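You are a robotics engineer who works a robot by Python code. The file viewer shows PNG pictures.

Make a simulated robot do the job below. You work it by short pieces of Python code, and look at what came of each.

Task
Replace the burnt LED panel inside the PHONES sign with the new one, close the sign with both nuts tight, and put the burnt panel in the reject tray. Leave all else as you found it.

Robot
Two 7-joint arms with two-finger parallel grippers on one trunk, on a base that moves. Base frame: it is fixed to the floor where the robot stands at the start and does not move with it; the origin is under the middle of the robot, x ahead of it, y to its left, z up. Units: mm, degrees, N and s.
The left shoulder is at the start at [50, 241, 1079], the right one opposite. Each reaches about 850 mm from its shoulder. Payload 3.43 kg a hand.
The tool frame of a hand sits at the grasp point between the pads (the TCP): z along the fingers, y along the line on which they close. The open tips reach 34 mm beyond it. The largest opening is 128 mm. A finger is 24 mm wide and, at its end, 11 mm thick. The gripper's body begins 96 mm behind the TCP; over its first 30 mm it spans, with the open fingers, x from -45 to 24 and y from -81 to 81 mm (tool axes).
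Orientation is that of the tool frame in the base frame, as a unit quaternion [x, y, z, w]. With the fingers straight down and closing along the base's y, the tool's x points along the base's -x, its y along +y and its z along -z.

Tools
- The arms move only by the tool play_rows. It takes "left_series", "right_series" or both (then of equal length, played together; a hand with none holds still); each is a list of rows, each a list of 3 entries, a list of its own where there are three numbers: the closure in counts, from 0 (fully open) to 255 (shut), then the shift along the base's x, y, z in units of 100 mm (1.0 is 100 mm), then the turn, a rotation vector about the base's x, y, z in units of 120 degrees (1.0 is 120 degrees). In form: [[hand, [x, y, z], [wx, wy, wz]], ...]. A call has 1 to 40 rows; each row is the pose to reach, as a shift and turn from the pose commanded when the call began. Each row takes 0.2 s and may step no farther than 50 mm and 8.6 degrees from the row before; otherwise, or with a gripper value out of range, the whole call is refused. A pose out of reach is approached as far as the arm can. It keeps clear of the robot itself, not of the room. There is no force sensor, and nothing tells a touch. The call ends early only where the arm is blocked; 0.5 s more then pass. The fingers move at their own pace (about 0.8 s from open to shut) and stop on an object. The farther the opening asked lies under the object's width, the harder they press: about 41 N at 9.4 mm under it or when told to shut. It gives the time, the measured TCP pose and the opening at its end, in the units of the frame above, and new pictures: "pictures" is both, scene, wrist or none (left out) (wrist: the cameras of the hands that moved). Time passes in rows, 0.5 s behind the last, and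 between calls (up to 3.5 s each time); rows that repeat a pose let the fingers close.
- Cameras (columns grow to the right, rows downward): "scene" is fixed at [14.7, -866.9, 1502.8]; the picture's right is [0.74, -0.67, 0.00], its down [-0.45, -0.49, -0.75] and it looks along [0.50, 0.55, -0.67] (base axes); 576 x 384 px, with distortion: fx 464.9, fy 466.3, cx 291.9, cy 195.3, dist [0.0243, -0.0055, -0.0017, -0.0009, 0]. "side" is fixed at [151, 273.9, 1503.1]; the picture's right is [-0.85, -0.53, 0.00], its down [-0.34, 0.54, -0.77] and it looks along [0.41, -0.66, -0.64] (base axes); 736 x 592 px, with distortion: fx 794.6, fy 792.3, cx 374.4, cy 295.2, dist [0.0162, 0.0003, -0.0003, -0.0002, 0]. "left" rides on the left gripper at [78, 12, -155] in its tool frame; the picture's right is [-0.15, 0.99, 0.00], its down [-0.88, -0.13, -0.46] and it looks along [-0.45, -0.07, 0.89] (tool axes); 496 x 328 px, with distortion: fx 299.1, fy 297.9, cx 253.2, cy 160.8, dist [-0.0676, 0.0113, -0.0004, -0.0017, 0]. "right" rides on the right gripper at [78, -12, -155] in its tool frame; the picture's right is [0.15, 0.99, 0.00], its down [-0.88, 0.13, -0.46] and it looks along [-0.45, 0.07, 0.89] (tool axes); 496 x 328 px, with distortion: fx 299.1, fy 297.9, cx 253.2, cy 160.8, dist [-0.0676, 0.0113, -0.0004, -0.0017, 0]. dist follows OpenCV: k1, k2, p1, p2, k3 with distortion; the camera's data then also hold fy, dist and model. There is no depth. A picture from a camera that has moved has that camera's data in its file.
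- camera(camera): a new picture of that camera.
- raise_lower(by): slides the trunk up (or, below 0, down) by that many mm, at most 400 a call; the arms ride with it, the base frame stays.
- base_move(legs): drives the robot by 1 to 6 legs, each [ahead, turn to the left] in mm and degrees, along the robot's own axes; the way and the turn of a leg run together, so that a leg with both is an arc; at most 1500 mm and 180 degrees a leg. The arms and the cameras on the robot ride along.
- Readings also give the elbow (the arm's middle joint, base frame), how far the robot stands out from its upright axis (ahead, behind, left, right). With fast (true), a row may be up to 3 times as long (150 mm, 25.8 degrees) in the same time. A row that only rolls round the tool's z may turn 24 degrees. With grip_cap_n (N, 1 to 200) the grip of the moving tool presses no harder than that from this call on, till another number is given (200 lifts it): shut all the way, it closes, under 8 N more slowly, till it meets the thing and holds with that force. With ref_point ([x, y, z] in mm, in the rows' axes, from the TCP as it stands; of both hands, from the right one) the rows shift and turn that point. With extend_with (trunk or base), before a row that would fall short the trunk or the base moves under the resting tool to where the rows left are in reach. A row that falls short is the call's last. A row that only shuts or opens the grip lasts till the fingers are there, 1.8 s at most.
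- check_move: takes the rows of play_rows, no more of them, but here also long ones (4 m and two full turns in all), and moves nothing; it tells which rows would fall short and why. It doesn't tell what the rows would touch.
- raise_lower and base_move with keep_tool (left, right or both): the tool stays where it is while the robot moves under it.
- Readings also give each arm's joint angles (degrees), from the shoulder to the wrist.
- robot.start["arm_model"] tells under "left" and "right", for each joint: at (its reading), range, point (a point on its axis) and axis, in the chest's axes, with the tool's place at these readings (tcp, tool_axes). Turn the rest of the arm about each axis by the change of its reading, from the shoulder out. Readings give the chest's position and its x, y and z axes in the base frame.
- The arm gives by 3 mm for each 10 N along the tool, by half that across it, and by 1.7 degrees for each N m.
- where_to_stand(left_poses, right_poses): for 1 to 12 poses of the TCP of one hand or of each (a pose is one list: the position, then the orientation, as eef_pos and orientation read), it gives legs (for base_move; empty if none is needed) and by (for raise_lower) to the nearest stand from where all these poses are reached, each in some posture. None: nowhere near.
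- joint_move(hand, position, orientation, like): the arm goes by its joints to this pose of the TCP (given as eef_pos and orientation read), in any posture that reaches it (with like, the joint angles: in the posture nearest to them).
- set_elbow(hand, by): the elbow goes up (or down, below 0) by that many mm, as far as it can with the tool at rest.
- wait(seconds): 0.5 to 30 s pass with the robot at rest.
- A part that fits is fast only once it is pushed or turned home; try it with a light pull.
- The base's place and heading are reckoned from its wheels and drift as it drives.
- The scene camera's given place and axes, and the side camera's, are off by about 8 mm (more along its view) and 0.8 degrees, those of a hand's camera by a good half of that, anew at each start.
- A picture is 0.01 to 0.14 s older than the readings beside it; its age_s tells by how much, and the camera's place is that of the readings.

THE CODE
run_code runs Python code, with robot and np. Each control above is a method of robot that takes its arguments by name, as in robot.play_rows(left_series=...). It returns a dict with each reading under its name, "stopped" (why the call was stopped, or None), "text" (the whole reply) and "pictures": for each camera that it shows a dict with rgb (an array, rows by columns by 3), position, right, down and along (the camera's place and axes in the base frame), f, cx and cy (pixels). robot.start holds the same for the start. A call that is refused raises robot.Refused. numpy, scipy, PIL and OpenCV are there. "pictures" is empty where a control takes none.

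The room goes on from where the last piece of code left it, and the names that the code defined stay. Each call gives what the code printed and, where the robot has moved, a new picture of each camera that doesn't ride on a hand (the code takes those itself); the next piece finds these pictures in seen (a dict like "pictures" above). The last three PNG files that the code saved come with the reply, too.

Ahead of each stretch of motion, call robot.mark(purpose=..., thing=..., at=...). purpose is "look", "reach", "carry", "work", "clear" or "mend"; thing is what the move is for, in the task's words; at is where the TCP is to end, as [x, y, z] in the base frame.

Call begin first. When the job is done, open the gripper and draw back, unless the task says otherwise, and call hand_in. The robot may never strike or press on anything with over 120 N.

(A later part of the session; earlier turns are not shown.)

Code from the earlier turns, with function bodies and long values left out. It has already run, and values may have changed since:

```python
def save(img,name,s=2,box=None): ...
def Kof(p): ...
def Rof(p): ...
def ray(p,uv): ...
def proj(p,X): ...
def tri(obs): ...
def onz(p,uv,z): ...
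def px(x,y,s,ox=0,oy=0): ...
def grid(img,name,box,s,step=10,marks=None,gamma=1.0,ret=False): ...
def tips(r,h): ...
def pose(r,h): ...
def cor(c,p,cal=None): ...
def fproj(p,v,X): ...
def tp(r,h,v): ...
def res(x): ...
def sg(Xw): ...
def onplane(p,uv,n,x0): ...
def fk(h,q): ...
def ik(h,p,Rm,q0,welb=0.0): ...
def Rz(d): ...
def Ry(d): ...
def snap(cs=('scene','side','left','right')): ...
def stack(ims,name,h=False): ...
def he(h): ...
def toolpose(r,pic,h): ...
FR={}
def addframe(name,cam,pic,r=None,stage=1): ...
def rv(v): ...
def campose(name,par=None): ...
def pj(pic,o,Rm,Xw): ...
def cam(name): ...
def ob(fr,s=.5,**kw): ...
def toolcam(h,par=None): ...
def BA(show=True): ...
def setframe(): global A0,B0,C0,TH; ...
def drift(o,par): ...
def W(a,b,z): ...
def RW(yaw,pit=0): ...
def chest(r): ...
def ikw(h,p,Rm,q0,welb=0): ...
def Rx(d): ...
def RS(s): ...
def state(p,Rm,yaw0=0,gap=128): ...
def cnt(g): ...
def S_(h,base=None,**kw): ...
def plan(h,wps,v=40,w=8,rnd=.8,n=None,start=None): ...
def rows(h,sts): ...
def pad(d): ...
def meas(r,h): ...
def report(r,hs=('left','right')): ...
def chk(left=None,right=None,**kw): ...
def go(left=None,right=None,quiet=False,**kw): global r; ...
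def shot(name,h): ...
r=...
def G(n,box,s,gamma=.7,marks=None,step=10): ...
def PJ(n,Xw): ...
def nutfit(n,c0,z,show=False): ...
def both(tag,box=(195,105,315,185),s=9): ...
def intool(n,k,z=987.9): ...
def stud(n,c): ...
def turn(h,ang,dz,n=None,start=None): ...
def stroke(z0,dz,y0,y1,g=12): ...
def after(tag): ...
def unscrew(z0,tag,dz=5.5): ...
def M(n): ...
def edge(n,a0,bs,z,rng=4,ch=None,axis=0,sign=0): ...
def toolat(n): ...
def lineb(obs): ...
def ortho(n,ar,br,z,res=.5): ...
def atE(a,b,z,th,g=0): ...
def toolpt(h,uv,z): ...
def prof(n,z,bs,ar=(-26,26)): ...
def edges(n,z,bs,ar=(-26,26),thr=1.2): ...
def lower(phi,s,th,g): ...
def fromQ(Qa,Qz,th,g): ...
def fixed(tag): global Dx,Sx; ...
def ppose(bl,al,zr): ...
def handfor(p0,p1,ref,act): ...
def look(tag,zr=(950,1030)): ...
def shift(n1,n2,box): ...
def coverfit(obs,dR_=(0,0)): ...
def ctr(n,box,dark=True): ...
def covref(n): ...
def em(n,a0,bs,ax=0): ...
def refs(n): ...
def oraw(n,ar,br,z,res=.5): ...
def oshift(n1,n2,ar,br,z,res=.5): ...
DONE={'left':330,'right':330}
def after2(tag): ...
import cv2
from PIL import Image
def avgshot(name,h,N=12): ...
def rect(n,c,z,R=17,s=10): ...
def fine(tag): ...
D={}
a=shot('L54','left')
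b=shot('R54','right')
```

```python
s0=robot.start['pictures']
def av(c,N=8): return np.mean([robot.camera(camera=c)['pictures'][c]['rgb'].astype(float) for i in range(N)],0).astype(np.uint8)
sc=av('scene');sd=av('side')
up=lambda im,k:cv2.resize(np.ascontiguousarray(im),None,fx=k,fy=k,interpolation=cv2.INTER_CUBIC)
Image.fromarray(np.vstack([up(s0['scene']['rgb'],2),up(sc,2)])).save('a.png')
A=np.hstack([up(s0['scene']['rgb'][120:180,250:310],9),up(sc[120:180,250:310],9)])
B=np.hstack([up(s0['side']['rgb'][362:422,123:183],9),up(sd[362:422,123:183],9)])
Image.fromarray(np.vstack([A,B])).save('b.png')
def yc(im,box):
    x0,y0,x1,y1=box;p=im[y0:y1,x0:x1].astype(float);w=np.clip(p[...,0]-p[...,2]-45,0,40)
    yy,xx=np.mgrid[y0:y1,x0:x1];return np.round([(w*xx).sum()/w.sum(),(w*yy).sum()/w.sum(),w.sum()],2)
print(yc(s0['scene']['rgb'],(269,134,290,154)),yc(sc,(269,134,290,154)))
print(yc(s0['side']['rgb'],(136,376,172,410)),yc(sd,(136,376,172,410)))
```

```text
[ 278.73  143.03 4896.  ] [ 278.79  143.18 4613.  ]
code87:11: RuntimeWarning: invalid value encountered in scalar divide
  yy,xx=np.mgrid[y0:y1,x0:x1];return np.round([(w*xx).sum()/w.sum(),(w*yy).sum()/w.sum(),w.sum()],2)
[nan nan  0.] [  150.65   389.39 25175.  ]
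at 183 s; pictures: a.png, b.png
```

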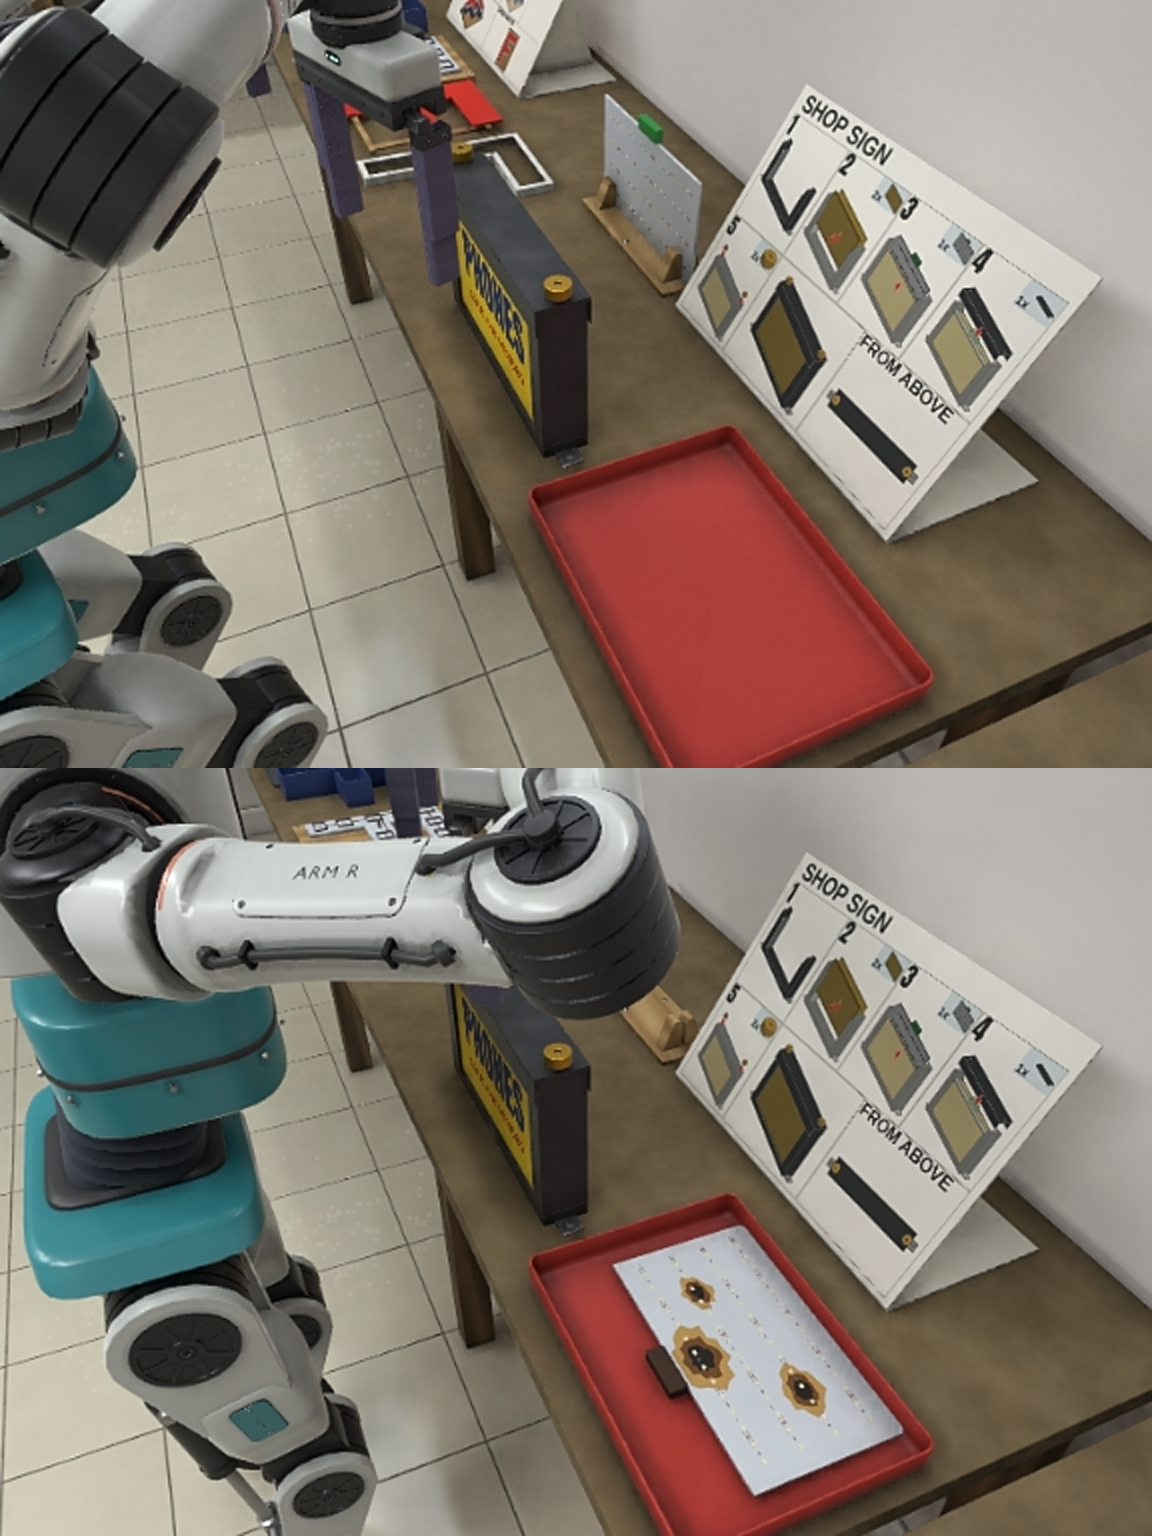

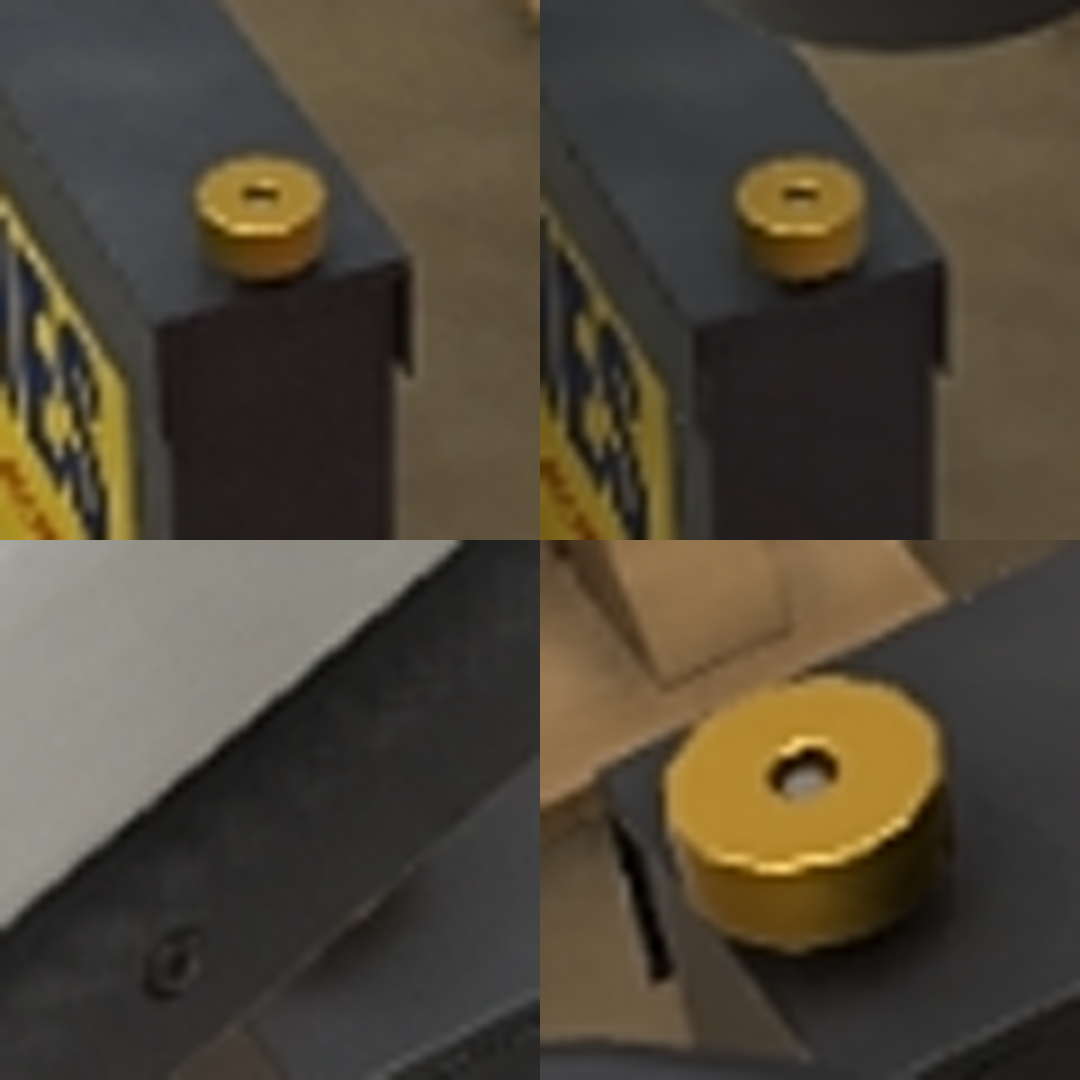

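```python
ks=[k for k in FR if FR[k]['cam']=='side'];print(ks)
ims=[]
for k in ks[:6]:
    im=np.clip(FR[k]['pic']['rgb'],0,255).astype(np.uint8);print(k,yc(im,(136,376,172,410)));ims.append(up(im[362:422,123:183],5))
print('now',yc(sd,(136,376,172,410)))
ims.append(up(sd[362:422,123:183],5))
Image.fromarray(np.hstack(ims)).save('b.png')
```

```text
['D']
D [nan nan  0.]
now [  150.65   389.39 25175.  ]
at 183 s; pictures: b.png
```

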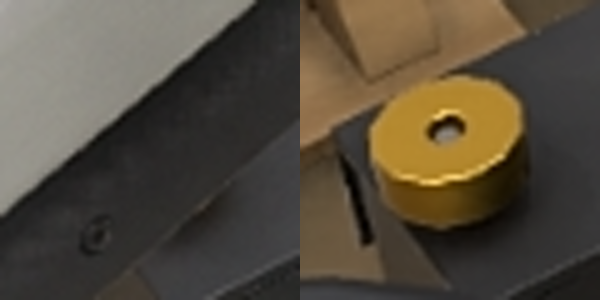

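Request:
hand_in()

```text
Handed in.
```

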